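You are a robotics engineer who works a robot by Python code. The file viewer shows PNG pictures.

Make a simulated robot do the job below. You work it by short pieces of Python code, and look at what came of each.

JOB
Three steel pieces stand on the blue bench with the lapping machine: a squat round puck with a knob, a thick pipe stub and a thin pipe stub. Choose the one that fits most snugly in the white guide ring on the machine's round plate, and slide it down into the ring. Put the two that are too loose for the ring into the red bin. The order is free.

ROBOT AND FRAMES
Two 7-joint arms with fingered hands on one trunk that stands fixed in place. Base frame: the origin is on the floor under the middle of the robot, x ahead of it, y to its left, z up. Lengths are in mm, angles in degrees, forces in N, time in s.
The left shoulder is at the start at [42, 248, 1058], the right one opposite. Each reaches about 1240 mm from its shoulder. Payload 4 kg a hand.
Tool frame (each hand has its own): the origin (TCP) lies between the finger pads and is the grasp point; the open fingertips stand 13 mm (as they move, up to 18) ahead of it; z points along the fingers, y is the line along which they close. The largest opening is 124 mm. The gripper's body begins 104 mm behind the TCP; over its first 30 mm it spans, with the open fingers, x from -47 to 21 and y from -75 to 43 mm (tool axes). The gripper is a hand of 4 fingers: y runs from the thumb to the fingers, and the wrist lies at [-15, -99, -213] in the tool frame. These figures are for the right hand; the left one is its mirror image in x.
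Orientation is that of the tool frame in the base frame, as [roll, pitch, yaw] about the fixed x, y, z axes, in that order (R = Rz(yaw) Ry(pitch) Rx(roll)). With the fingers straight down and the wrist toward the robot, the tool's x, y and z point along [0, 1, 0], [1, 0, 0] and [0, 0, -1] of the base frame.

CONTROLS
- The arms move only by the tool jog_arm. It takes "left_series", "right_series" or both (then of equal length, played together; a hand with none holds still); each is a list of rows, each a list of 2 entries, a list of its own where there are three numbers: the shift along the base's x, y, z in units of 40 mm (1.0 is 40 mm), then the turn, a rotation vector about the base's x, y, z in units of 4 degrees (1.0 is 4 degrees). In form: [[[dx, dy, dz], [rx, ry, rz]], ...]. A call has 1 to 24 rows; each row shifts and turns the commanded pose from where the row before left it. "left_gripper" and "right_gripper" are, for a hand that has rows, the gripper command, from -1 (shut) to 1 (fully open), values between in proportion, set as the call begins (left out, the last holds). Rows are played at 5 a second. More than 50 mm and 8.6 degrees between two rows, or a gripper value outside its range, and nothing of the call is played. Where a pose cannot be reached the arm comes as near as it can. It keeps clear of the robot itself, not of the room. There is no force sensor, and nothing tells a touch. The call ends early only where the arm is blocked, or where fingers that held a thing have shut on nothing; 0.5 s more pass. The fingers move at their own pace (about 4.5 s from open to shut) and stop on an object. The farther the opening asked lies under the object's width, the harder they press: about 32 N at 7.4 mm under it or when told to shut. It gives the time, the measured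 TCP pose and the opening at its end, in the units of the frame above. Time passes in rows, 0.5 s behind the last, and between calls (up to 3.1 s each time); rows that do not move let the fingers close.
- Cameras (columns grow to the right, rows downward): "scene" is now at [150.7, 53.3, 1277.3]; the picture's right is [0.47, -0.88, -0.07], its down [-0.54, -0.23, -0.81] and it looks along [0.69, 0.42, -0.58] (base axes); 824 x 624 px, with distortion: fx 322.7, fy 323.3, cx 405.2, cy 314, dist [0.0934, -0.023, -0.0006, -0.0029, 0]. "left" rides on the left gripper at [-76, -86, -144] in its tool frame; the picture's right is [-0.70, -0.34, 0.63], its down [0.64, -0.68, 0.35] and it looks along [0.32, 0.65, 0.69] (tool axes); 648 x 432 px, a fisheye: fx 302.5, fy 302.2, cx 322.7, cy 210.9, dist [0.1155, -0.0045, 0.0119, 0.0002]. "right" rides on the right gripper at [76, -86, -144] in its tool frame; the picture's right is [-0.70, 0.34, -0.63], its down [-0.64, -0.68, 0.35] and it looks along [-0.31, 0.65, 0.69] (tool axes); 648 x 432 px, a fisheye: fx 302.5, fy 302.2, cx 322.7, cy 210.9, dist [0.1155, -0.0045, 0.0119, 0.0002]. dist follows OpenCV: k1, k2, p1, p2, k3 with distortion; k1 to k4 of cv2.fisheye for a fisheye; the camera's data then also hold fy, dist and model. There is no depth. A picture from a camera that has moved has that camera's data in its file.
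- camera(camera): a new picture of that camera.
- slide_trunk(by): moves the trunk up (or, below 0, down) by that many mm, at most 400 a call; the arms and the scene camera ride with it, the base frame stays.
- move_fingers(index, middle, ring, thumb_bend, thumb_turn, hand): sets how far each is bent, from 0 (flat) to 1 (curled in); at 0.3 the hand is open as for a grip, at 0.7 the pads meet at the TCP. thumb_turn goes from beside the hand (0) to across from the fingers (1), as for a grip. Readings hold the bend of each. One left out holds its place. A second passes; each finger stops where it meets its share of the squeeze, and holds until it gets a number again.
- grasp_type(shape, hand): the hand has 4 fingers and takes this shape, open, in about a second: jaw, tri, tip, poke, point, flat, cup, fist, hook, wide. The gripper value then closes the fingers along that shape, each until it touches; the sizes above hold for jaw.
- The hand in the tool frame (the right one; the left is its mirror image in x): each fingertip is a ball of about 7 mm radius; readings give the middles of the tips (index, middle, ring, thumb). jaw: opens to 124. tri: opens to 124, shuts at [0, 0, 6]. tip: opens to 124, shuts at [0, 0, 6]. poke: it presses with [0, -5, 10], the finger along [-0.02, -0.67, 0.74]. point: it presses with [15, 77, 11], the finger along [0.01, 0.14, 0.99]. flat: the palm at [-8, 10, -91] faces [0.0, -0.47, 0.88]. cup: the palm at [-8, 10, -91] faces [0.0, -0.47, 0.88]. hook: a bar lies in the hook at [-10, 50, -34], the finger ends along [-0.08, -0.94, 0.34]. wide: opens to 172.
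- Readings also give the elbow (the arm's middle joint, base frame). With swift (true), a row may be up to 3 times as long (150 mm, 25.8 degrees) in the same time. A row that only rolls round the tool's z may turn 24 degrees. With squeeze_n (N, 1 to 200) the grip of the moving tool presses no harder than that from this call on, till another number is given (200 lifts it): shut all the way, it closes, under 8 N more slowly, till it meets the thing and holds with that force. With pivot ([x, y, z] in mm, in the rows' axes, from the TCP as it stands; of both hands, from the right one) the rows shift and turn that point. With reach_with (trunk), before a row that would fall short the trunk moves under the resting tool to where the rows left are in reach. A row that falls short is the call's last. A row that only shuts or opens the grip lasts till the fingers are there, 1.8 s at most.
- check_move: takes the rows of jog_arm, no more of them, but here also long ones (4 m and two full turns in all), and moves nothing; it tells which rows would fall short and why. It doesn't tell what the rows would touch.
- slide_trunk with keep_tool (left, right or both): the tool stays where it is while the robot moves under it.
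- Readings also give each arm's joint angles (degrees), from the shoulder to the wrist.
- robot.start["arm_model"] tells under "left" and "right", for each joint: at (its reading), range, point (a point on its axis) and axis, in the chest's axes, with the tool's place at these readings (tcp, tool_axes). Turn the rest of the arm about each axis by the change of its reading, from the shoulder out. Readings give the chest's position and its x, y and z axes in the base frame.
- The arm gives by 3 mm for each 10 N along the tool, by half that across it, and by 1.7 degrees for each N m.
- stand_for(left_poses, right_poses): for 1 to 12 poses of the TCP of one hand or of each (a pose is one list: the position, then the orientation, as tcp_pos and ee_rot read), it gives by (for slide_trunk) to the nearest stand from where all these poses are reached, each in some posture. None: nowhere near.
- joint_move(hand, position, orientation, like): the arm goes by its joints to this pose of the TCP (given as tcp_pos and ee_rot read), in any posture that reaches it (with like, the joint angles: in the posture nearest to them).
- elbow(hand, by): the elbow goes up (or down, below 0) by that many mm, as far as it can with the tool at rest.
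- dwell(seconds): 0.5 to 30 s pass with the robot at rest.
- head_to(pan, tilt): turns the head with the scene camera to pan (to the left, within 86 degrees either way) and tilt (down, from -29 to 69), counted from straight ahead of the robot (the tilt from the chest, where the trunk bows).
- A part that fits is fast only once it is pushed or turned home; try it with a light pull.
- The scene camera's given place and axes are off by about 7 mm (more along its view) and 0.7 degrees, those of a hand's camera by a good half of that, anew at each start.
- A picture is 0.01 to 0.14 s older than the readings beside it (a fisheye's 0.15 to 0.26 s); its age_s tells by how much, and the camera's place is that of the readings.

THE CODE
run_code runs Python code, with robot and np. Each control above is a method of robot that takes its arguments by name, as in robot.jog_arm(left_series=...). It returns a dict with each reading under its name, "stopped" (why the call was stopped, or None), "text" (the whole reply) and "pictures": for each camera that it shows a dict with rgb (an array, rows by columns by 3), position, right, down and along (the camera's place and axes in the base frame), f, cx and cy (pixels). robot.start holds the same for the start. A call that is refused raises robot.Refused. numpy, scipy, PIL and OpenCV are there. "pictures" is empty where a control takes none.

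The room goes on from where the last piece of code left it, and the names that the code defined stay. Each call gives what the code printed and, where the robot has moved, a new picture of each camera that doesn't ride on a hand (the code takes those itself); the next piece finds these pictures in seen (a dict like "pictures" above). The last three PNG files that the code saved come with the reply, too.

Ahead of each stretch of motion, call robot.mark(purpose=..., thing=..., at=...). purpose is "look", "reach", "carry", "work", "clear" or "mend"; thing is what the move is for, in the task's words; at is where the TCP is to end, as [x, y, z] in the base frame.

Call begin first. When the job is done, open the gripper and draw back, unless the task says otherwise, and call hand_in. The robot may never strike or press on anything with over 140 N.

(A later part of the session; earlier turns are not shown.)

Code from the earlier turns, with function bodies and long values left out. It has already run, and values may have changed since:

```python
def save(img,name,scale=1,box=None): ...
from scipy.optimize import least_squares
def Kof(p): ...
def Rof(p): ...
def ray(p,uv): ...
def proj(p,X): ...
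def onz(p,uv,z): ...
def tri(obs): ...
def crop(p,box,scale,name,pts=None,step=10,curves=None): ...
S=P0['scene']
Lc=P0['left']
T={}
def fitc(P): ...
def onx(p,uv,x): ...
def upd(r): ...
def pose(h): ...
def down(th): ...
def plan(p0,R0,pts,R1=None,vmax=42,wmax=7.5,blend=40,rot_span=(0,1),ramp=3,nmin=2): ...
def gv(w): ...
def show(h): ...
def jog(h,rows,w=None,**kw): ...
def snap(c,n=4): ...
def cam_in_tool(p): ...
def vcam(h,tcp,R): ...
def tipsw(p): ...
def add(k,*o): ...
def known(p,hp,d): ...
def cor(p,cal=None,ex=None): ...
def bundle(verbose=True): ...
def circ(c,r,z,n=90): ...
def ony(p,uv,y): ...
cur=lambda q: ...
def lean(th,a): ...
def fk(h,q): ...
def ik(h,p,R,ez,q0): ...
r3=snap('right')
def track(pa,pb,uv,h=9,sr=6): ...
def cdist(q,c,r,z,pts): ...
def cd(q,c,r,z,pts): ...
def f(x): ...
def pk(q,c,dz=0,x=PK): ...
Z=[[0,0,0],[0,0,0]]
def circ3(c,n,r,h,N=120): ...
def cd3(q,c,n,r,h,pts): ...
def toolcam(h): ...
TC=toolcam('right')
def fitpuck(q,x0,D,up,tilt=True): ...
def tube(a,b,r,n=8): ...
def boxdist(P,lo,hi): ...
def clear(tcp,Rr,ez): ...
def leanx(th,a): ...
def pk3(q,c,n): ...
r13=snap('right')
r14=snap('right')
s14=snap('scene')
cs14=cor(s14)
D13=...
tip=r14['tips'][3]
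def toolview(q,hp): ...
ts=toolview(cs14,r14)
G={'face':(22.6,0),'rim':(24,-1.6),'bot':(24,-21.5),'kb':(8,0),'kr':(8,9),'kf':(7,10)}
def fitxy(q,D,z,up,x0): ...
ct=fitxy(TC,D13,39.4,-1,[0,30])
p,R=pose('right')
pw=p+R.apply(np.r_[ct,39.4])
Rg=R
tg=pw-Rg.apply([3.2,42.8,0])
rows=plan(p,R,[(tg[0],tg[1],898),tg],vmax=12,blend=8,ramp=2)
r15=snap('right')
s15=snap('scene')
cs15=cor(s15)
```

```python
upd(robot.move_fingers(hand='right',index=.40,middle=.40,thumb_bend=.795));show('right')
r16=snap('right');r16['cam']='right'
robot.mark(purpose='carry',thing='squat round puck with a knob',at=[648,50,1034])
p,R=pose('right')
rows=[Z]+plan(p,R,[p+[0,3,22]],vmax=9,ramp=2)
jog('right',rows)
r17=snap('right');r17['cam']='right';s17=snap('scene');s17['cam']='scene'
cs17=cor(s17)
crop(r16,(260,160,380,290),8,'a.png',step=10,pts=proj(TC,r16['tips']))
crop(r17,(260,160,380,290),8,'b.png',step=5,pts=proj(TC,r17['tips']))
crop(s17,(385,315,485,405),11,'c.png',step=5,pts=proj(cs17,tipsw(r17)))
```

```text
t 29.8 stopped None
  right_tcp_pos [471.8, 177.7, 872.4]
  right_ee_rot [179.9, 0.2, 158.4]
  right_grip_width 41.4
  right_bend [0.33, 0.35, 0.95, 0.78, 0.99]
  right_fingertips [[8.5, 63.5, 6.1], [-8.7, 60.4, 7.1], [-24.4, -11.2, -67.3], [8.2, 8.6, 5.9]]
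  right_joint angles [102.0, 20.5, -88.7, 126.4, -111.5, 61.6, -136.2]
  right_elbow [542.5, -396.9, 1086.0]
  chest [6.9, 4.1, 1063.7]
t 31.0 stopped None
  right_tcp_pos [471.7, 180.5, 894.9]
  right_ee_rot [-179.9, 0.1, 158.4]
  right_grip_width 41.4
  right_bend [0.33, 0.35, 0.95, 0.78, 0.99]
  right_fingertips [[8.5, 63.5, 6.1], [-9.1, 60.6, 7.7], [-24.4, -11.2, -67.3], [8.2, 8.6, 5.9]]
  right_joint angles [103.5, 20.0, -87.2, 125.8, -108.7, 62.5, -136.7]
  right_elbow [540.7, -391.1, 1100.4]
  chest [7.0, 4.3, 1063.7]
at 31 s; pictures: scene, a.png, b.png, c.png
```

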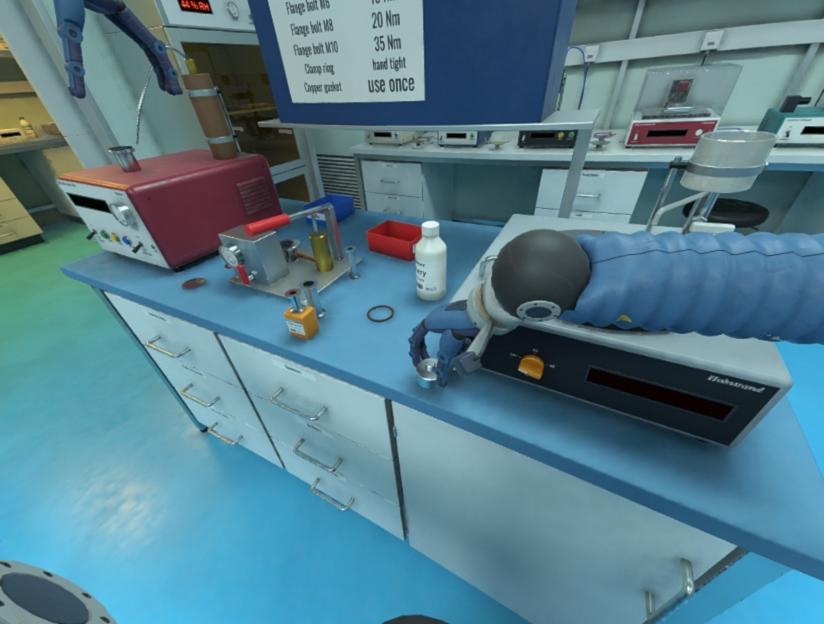

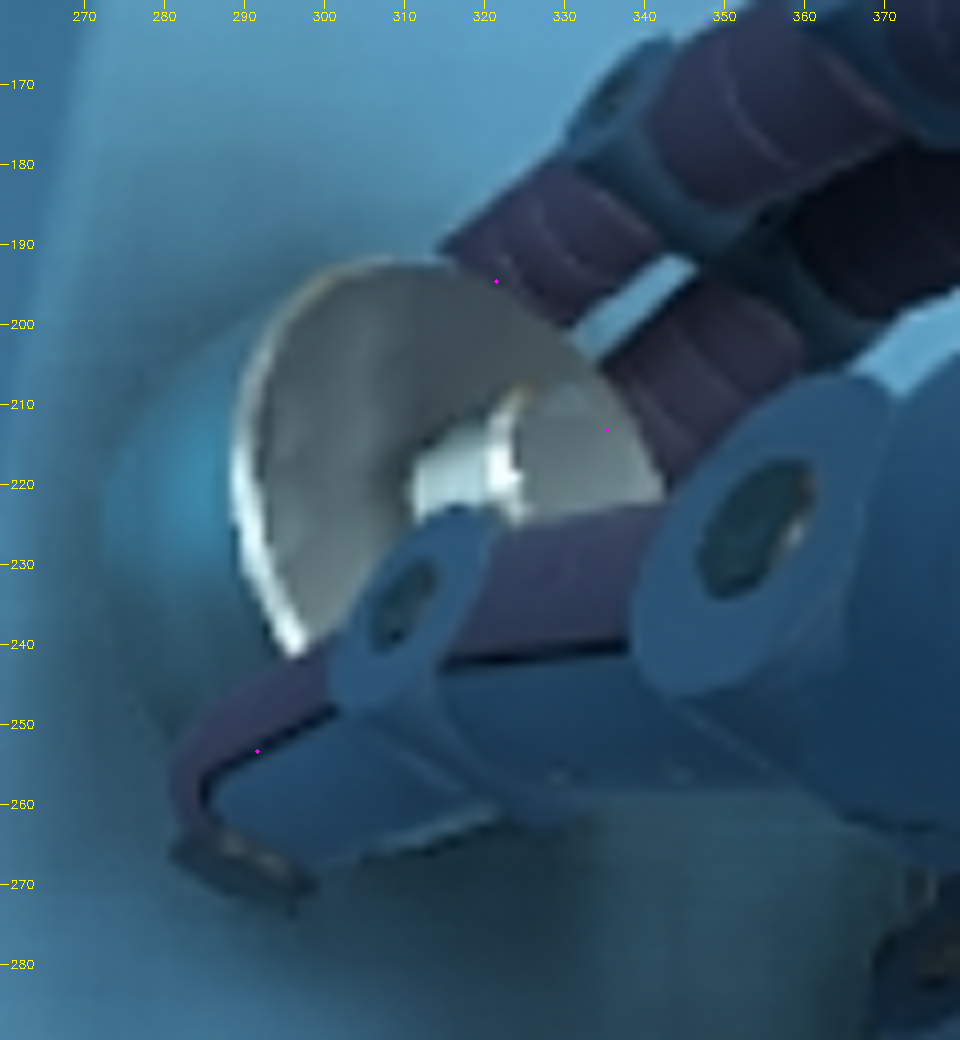

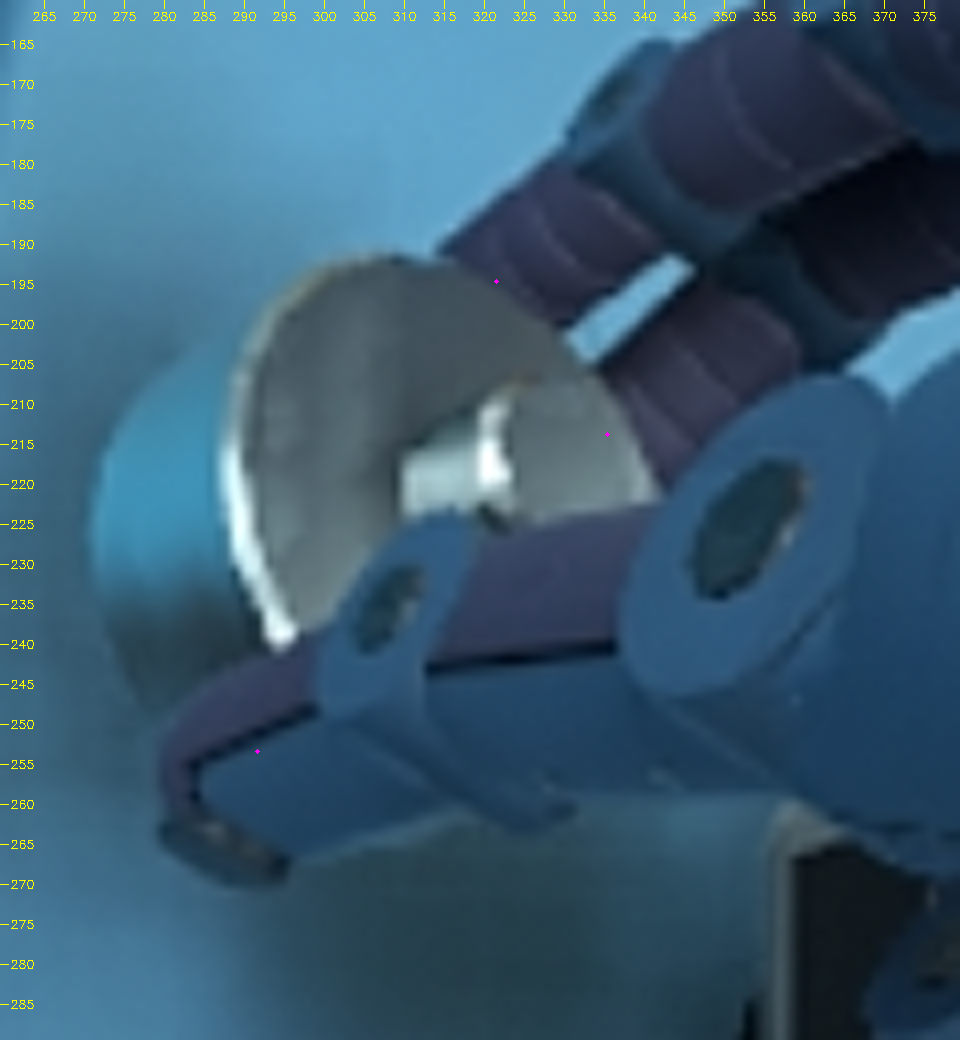

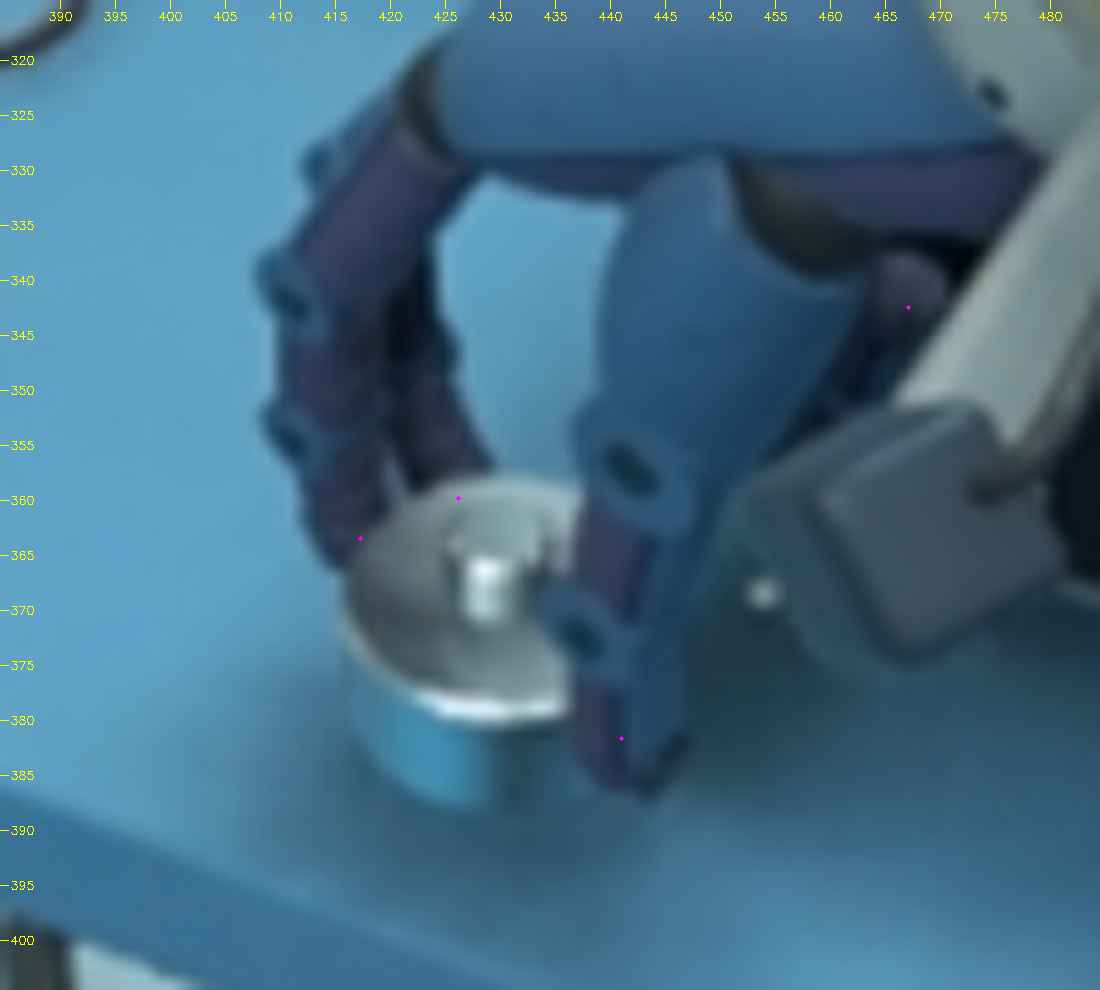

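```python
D17={'rim':[(286.8,219),(288.3,230),(292,239.5),(288,207),(293,197.5),(300,192.3)],'face':[(290,219),(291.7,229),(296,238),(307,191),(317,193),(327,199),(335,208),(341,220)],'bot':[(270.3,225),(272,236),(277,247),(272.5,215),(278,208)],'kb':[(309.5,220),(311.5,215.3)],'kf':[(322.3,215),(324,209.5)]}
xp=fitpuck(TC,[3,36,-1],D17,-1);xq=fitpuck(TC,[3,36,-1],D17,-1,False)
print(fitxy(TC,D17,-1.5,-1,[0,30]))
off=np.r_[fitxy(TC,D17,-1.5,-1,[0,30]),0]
p,R=pose('right');Rg=down(42)
tg=np.array([675,80,1065])-Rg.apply(off);print(tg)
rows=plan(p,R,[(470,182,1085),tg+[0,0,20],tg],Rg,blend=[60,20],rot_span=(.4,.97),vmax=32)
print(len(rows));t=robot.check_move(right_series=rows)['text'];print(t)
assert t.startswith('every')
robot.mark(purpose='carry',thing='squat round puck with a knob',at=[round(tg[0]),round(tg[1]),1036])
jog('right',rows)
r18=snap('right');r18['cam']='right';s18=snap('scene');s18['cam']='scene'
cs18=cor(s18);cr18=cor(r18)
def rg(q,c=(675,80),zt=1023,zb=1011,ri=29.7,ro=39.5): return [proj(q,circ(c,a,b,120)) for a,b in((ri,zt),(ro,zt),(ri,zb),(ro,zb))]
crop(r18,(220,165,370,305),8,'a.png',step=10,curves=rg(cr18))
crop(s18,(515,195,615,285),11,'b.png',step=5,curves=rg(cs18))
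crop(r18,(0,0,648,432),2,'c.png',step=20)
```

```text
c [ 2.92 36.36  0.71] tilt [-0.83 -1.03] rms 0.7
c [ 3.28 35.59 -0.32] tilt [0. 0.] rms 0.72
[ 3.65 34.6 ]
[ 651.73   54.14 1065.  ]
16
every row is in reach
right fingertips at the last pose, as now bent (base frame): [[693.0, 104.0, 1058.0], [703.0, 89.0, 1056.0], [659.0, 29.0, 1131.0], [652.0, 66.0, 1058.0]]
t 34.7 stopped None
  right_tcp_pos [652.3, 53.3, 1064.8]
  right_ee_rot [-180.0, 0.0, 132.0]
  right_grip_width 41.2
  right_bend [0.33, 0.35, 0.95, 0.78, 0.99]
  right_fingertips [[8.5, 63.5, 6.1], [-9.1, 60.6, 7.7], [-24.4, -11.2, -67.3], [8.2, 8.6, 5.9]]
  right_joint angles [113.0, 31.4, -80.6, 111.4, -96.8, 72.5, -137.8]
  right_elbow [489.5, -488.6, 1179.9]
  chest [5.4, 4.5, 1064.8]
at 35 s; pictures: scene, a.png, b.png, c.png
```

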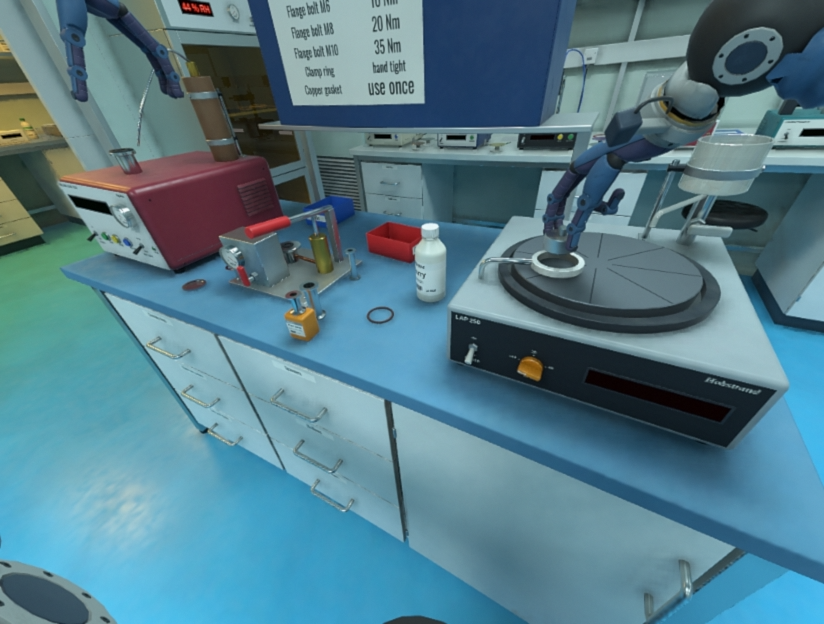

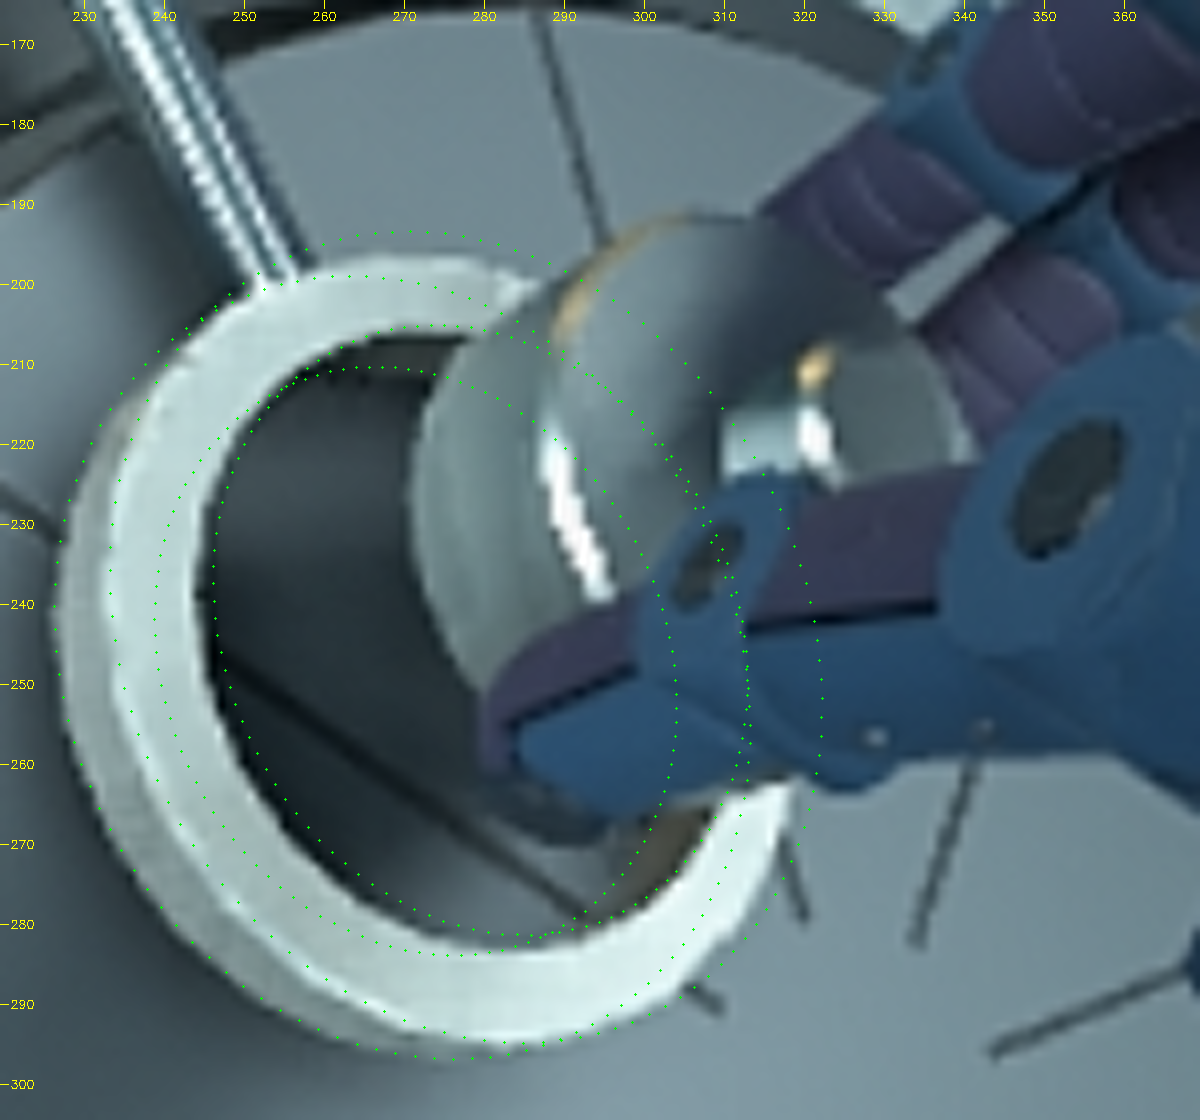

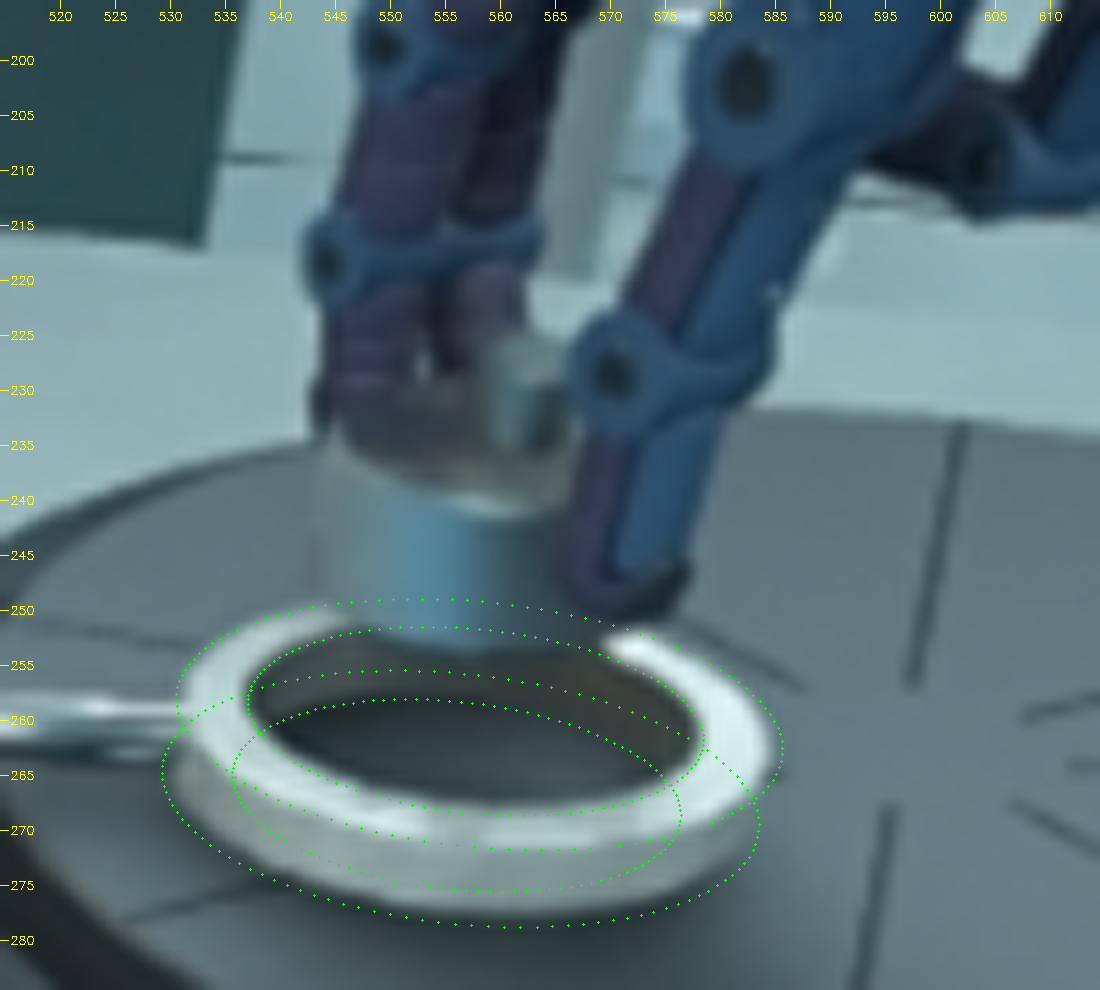

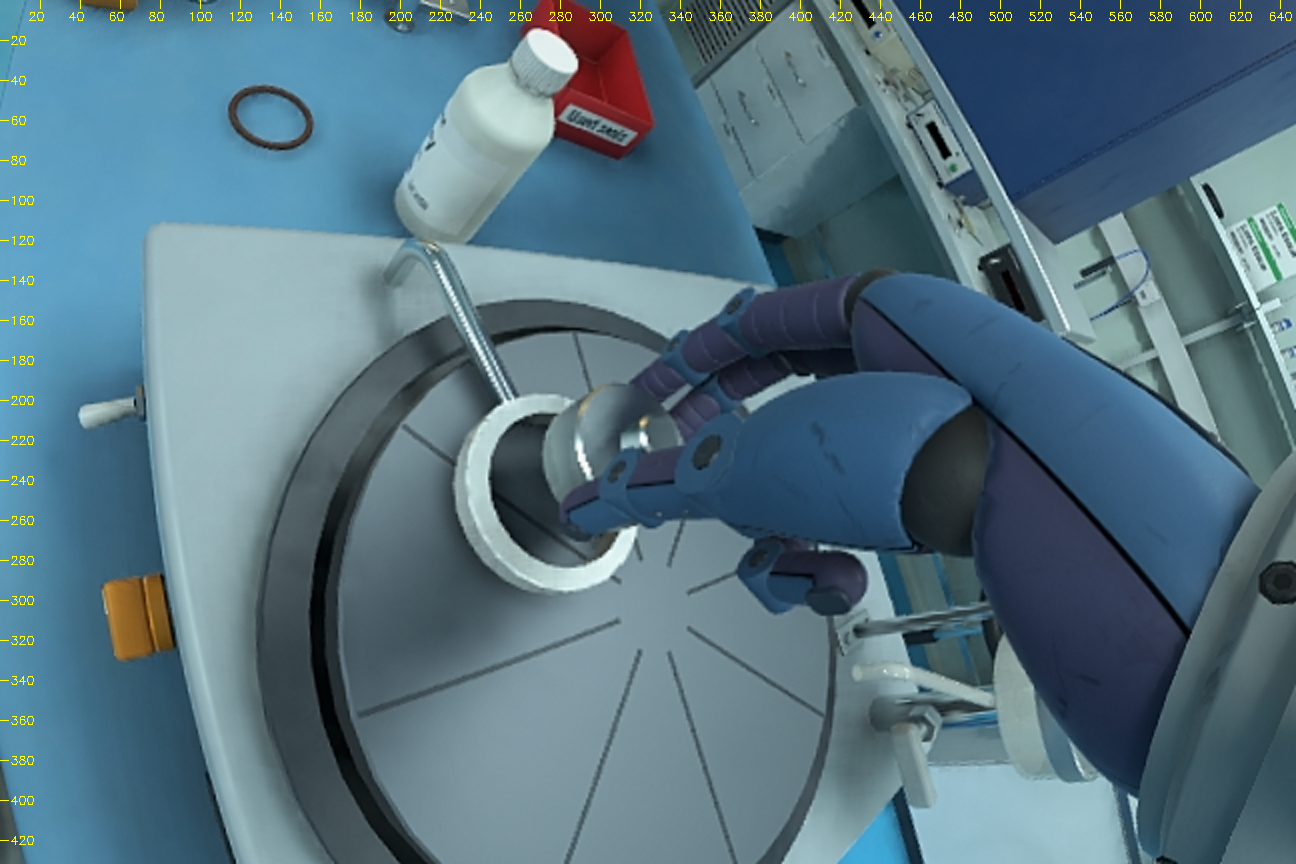

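```python
ri_h=[(243.7,238),(246,252),(253,267),(263,277.5),(281,283.3),(295,280),(304,273),(309,265),(246,224),(252,213),(262,207.3),(274,206.3)]
ro_h=[(233,238),(236,258),(245,276),(260,289),(283,294.7),(302,289.5),(313,278),(318.5,264),(236,216),(245,204.5),(268,196.3),(281,197.7)]
ri_s=[(537,258),(541,263.5),(550,267),(561,268.2),(573,266.7),(578.3,261.5),(574,256),(541,253.5)]
ro_s=[(531.3,258),(584.3,262.5),(561,271.6),(540,251.3),(577,254),(543,268)]
def f(x):
    c=x[:2];z,ri,ro,zb=x[2:]
    return np.r_[cd(cr18,c,ri,z,ri_h),cd(cr18,c,ro,z,ro_h),cd(cs18,c,ri,z,ri_s),cd(cs18,c,ro,z,ro_s),cd(cs18,c,ro,zb,[(561,277.6),(545,275),(575,276)]),cd(cr18,c,ro,zb,[(226.7,243),(231,264),(243,283),(229,223)])]
r=least_squares(f,[675,80,1023,29.5,39,1011]);print(r.x,np.std(r.fun));RG=r.x
D18=dict(D17);D18['bot']=[(270.6,226),(272.3,237),(278,249),(272.7,214),(279,206.5)]
def f(x):
    c=x[:3];n=np.array([x[3],x[4],1])
    return np.r_[np.concatenate([cd3(cr18,c,n,*G[k],v) for k,v in D18.items()]),cd3(cs18,c,n,*G['bot'],[(557,254),(548,252.3),(565,253.3)]),cd3(cs18,c,n,*G['rim'],[(560,241.8),(550,239.5),(544.3,234)]),cd3(cs18,c,n,*G['kb'],[(563,236)])]
r=least_squares(f,[675,80,1065,0,0]);print(r.x,np.std(r.fun));PH=r.x
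p,R=pose('right');print(p+R.apply(off),p+R.apply(xq[:3]),cam_in_tool(r18)[0],tipsw(r18))
```

```text
[ 671.51   79.17 1024.68   29.66   38.07 1014.5 ] 0.47248455451340227
[ 678.12   81.14 1063.77   -0.     -0.02] 0.716313916514792
[ 675.57   79.16 1064.8 ] [ 676.55   79.55 1065.12] [  77.26  -84.91 -144.6 ] [[ 693.8   102.11 1058.7 ]
 [ 703.42   87.09 1057.1 ]
 [ 660.3    27.67 1132.1 ]
 [ 653.2    65.15 1058.9 ]]
at 35 s; pictures: none, as the robot has not moved
```

```python
p,R=pose('right')
tg=p+[-5.3,-1.0,-25.3]
robot.mark(purpose='carry',thing='squat round puck with a knob',at=tg.round().tolist())
rows=plan(p,R,[p+[-5.3,-1.0,-9],tg],vmax=7,blend=4,ramp=2)
jog('right',rows)
r19=snap('right');r19['cam']='right';s19=snap('scene');s19['cam']='scene'
crop(r19,(235,165,370,300),8,'a.png',step=10)
crop(s19,(515,205,615,290),11,'b.png',step=5)
```

```text
t 36.3 stopped None
  right_tcp_pos [646.5, 54.3, 1040.2]
  right_ee_rot [179.5, 0.2, 132.0]
  right_grip_width 42.6
  right_bend [0.34, 0.36, 0.95, 0.75, 0.99]
  right_fingertips [[9.6, 62.1, 6.2], [-9.3, 59.2, 7.7], [-24.4, -11.2, -67.3], [7.3, 3.6, 5.1]]
  right_joint angles [111.5, 32.0, -81.4, 113.4, -99.3, 71.4, -136.3]
  right_elbow [487.9, -492.6, 1168.3]
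  chest [5.1, 4.5, 1064.9]
at 36 s; pictures: scene, a.png, b.png
```

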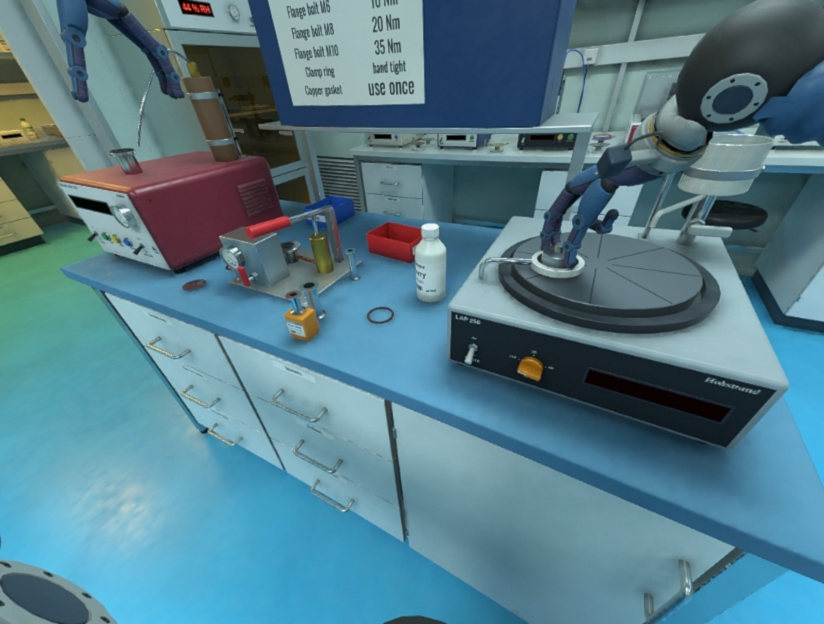

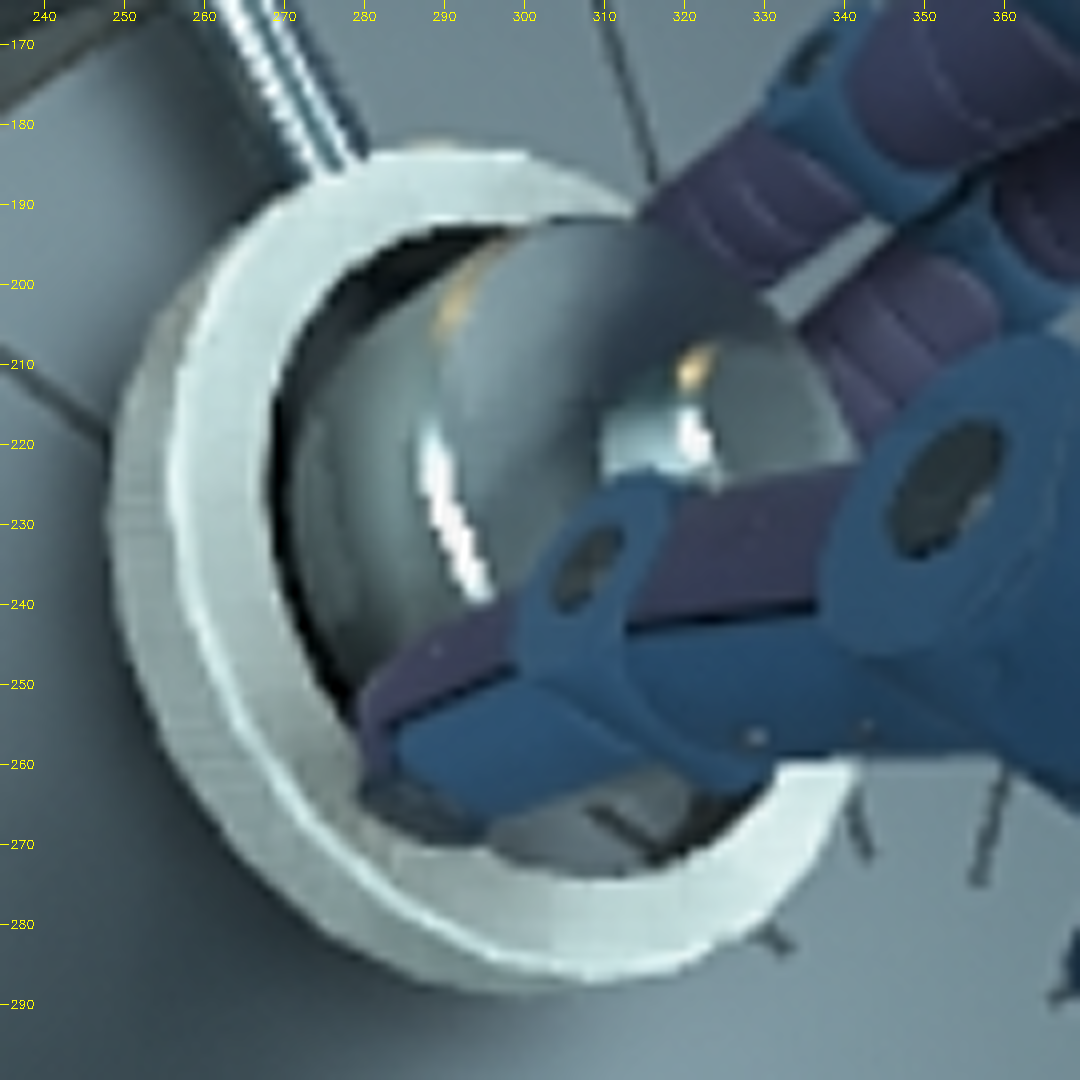

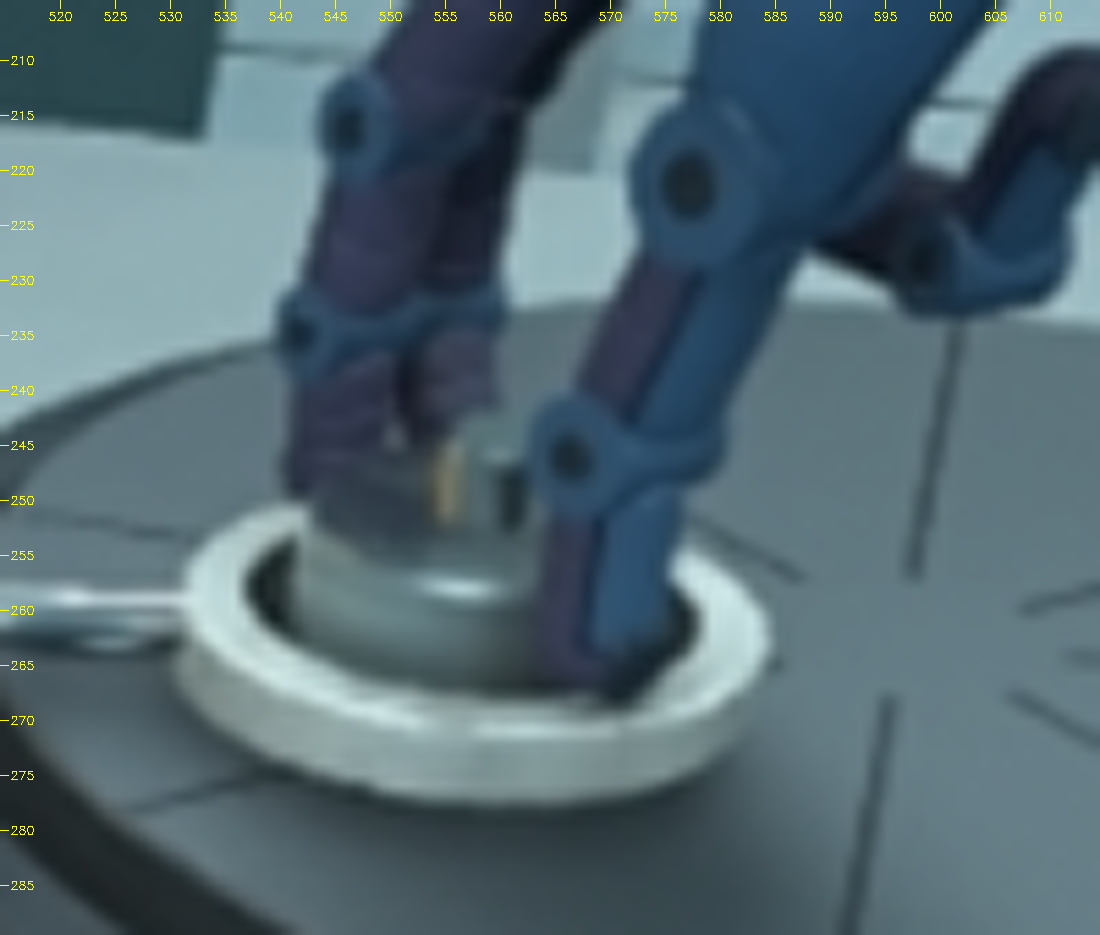

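```python
robot.mark(purpose='clear',thing='squat round puck with a knob',at=[570,-50,1160])
upd(robot.move_fingers(hand='right',index=.26,middle=.26,thumb_bend=.715));show('right')
p,R=pose('right')
rows=plan(p,R,[p+[0,0,70],(570,-50,1160)],vmax=32,blend=30,ramp=3)
jog('right',rows)
r20=snap('right');r20['cam']='right';s20=snap('scene');s20['cam']='scene'
crop(s20,(515,215,615,290),11,'a.png',step=5)
crop(r20,(200,90,460,300),4,'b.png',step=20)
```

```text
t 37.7 stopped None
  right_tcp_pos [645.7, 53.5, 1039.9]
  right_ee_rot [179.7, 0.0, 132.1]
  right_grip_width 65.1
  right_bend [0.26, 0.26, 0.95, 0.41, 1.0]
  right_fingertips [[8.9, 76.9, 3.3], [-9.1, 78.6, 4.9], [-24.4, -11.2, -67.3], [4.7, -2.8, 9.2]]
  right_joint angles [111.5, 32.0, -81.3, 113.5, -99.1, 71.5, -136.3]
  right_elbow [487.9, -492.6, 1168.3]
  chest [4.9, 4.5, 1064.9]
t 40.0 stopped None
  right_tcp_pos [571.0, -50.1, 1157.7]
  right_ee_rot [179.7, 0.0, 132.1]
  right_grip_width 60.3
  right_bend [0.26, 0.26, 0.95, 0.41, 1.0]
  right_fingertips [[8.9, 76.9, 3.3], [-9.1, 78.6, 4.9], [-24.4, -11.2, -67.3], [5.2, 2.3, 7.7]]
  right_joint angles [119.7, 43.0, -73.7, 119.4, -84.8, 78.8, -140.1]
  right_elbow [418.4, -572.9, 1209.2]
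  chest [7.0, 2.5, 1063.1]
at 40 s; pictures: scene, a.png, b.png
```

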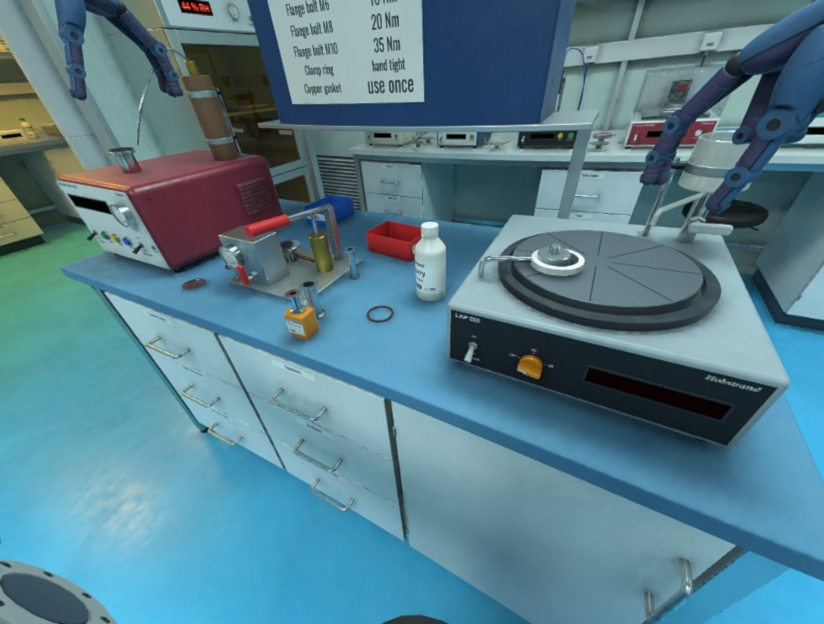

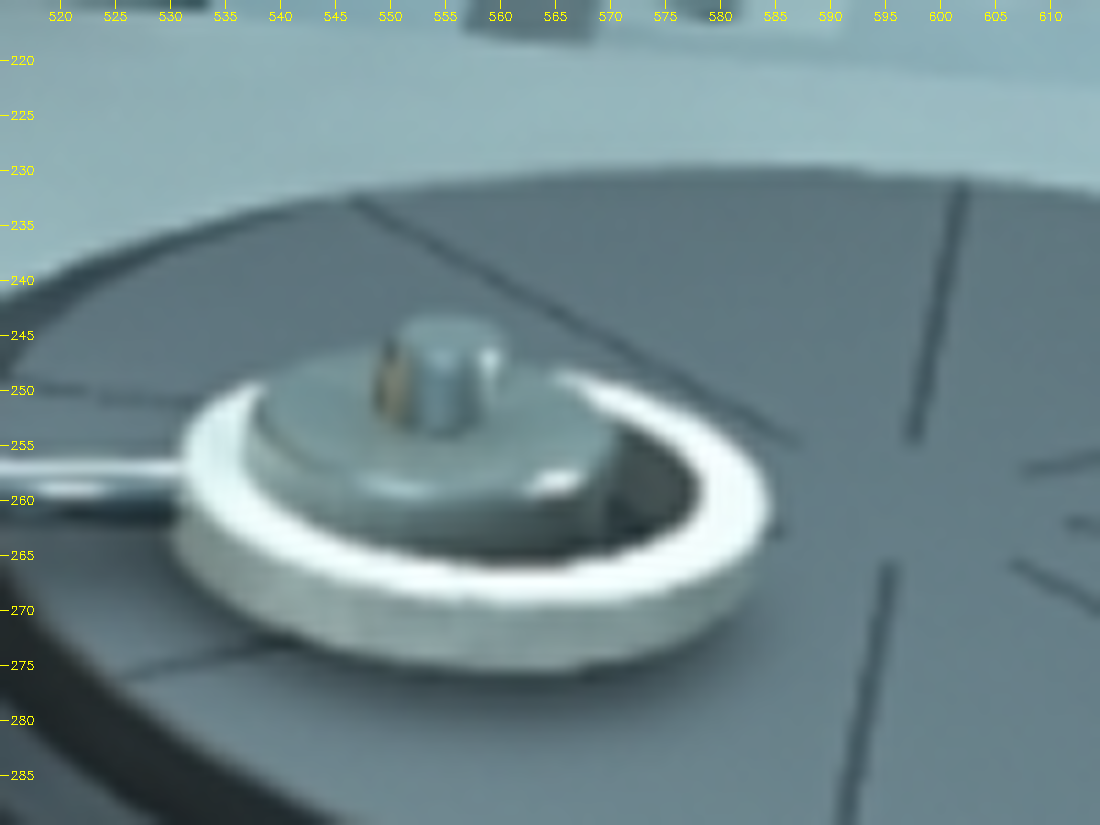

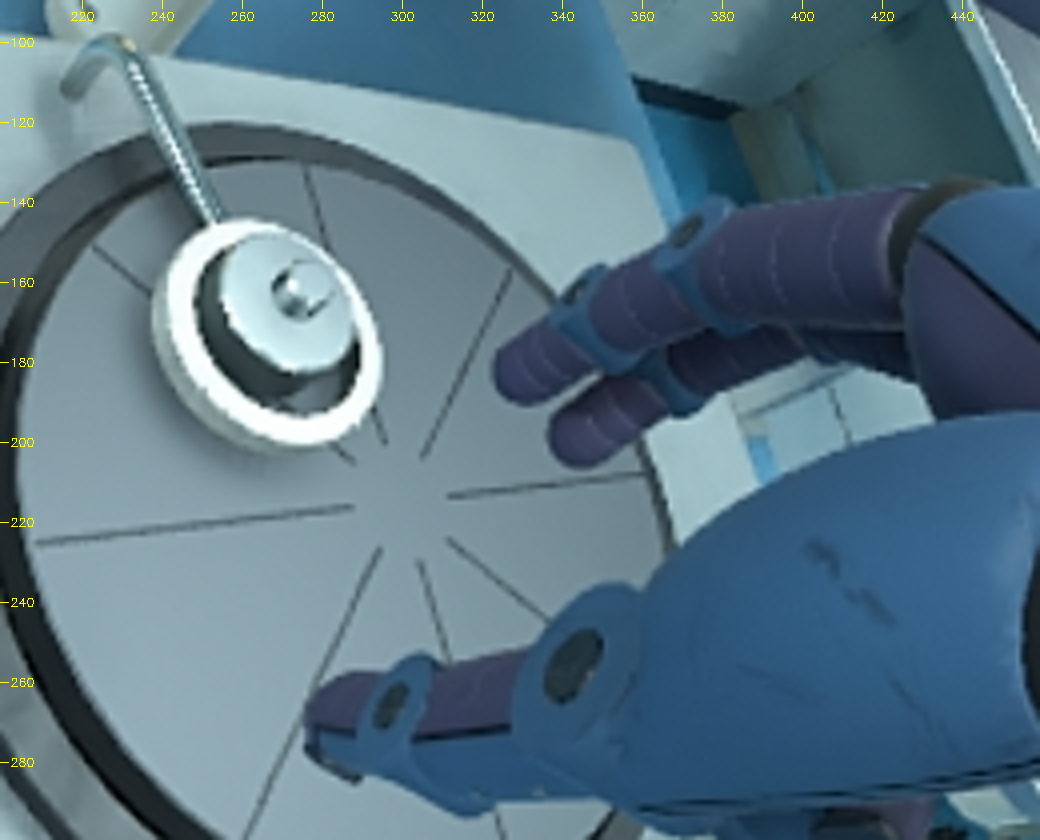

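```python
cs20=cor(s20);cr20=cor(r20)
Dh={'face':[(254,160),(257,151.5),(265,148),(275,149.5),(284,157.5),(288.3,168),(285,179),(276,183),(266,179.5),(257.5,170.5)]}
Ds={'face':[(538,251),(546,246.5),(570,254),(543,256)],'rim':[(555,260.3),(565,259.7)],'kf':[(551,244.5),(560,245.5),(555.5,243.2)],'kb':[(554.5,254)]}
def f(x):
    c=x[:3];n=np.array([x[3],x[4],1])
    return np.concatenate([cd3(cr20,c,n,*G[k],v) for k,v in Dh.items()]+[cd3(cs20,c,n,*G[k],v) for k,v in Ds.items()])
r=least_squares(f,[675,80,1035,0,0]);print(r.x[:3],np.degrees(r.x[3:]),np.std(r.fun))
for a,b in (((586.7,254.8),(304.7,204)),((597.7,254.7),(311,213.5)),((595.3,265.5),(287.7,216)),((525.5,276.3),(222.5,151)),((546.5,232.8),(327,156.5))): print(tri([(cs20,a),(cr20,b)]))
n=np.array([*r.x[3:],1])
crop(r20,(230,135,305,210),14,'a.png',step=5,curves=pk3(cr20,r.x[:3],n))
l1=snap('left');l1['cam']='left'
crop(l1,(380,40,648,280),4,'b.png')
crop(r3,(350,55,450,145),11,'c.png',step=5)
print(T['thick_top'],T['thin_top'],T['gauge_top'],[T[k] for k in('bin_nl','bin_fl','bin_fr','bin_nr')])
cL=cor(Lc);cS=cor(S);cr3=cor(r3)
for k,(a,b) in {'pump_top':((329,203.5),(410,132)),'red_handle_start':((286,218),(461,184)),'plate_nr':((304,302),(538.5,227)),'cyl_top':((317.5,234.7),(443,169.5))}.items(): print(k,tri([(cS,a),(cL,b)]))
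print('handle end',tri([(cS,(248,230.5)),(cL,(508.5,234)),(cr3,(488,56))]))
print('thick',fitc(onz(cL,[(551.7,199),(581.5,199),(566.6,185.7),(566.6,212.3)],930.5)))
print('thin',fitc(onz(cL,[(472,140.5),(489,139.5),(480.6,132.7),(480.4,147.3)],930.5)))
print('gauge',fitc(onz(cL,[(602.5,215),(626,215),(614,203),(614,226)],950)),onz(cL,[(588.5,226),(605,244),(630.5,221)],905))
```

```text
[ 669.15   85.41 1034.79] [-3.16 -0.83] 0.5567507625773296
(array([ 723.05,   40.25, 1012.1 ]), [np.float64(0.40409545065190416), np.float64(0.40409545065205316)])
(array([ 728.  ,   25.54, 1012.76]), [np.float64(0.16335855722730033), np.float64(0.16335855722728732)])
(array([ 689.46,   25.93, 1012.06]), [np.float64(0.07383010342759845), np.float64(0.07383010342769464)])
(array([ 621.76,  114.64, 1010.6 ]), [np.float64(0.10206492588209662), np.float64(0.10206492588204957)])
(array([ 795.84,  114.22, 1012.48]), [np.float64(0.017117090887863003), np.float64(0.0171170908877249)])
[567.24 539.36 930.48] [743.72 559.06 930.2 ] [504.19 515.31 950.41] [array([890.98, 611.13, 908.7 ]), array([996.68, 598.43, 909.31]), array([977.64, 443.13, 909.99]), array([871.79, 457.78, 912.2 ])]
pump_top (array([ 793.98,  643.62, 1015.27]), [np.float64(0.9605666291020624), np.float64(0.960566629102178)])
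red_handle_start (array([ 649.05,  645.11, 1026.94]), [np.float64(1.1181157655559086), np.float64(1.1181157655557317)])
plate_nr (array([581.3 , 585.71, 860.88]), [np.float64(0.2731861070946238), np.float64(0.27318610709468855)])
cyl_top (array([731.3 , 645.1 , 957.19]), [np.float64(0.02723556326190424), np.float64(0.02723556326189002)])
handle end (array([ 551.01,  644.79, 1035.64]), [np.float64(0.31581530991428775), np.float64(0.5929141537441702), np.float64(0.8922192412048506)])
thick (array([567.5 , 539.12]), np.float64(41.423245408874635), np.float64(0.12963406350757928))
thin (array([743.08, 559.58]), np.float64(30.255676339898322), np.float64(0.07630936276546973))
gauge (array([503.83, 515.68]), np.float64(30.491966162605515), np.float64(0.49172799962912117)) [[522.4  538.41 905.  ]
 [488.14 539.81 905.  ]
 [488.66 490.66 905.  ]]
at 40 s; pictures: a.png, b.png, c.png
```

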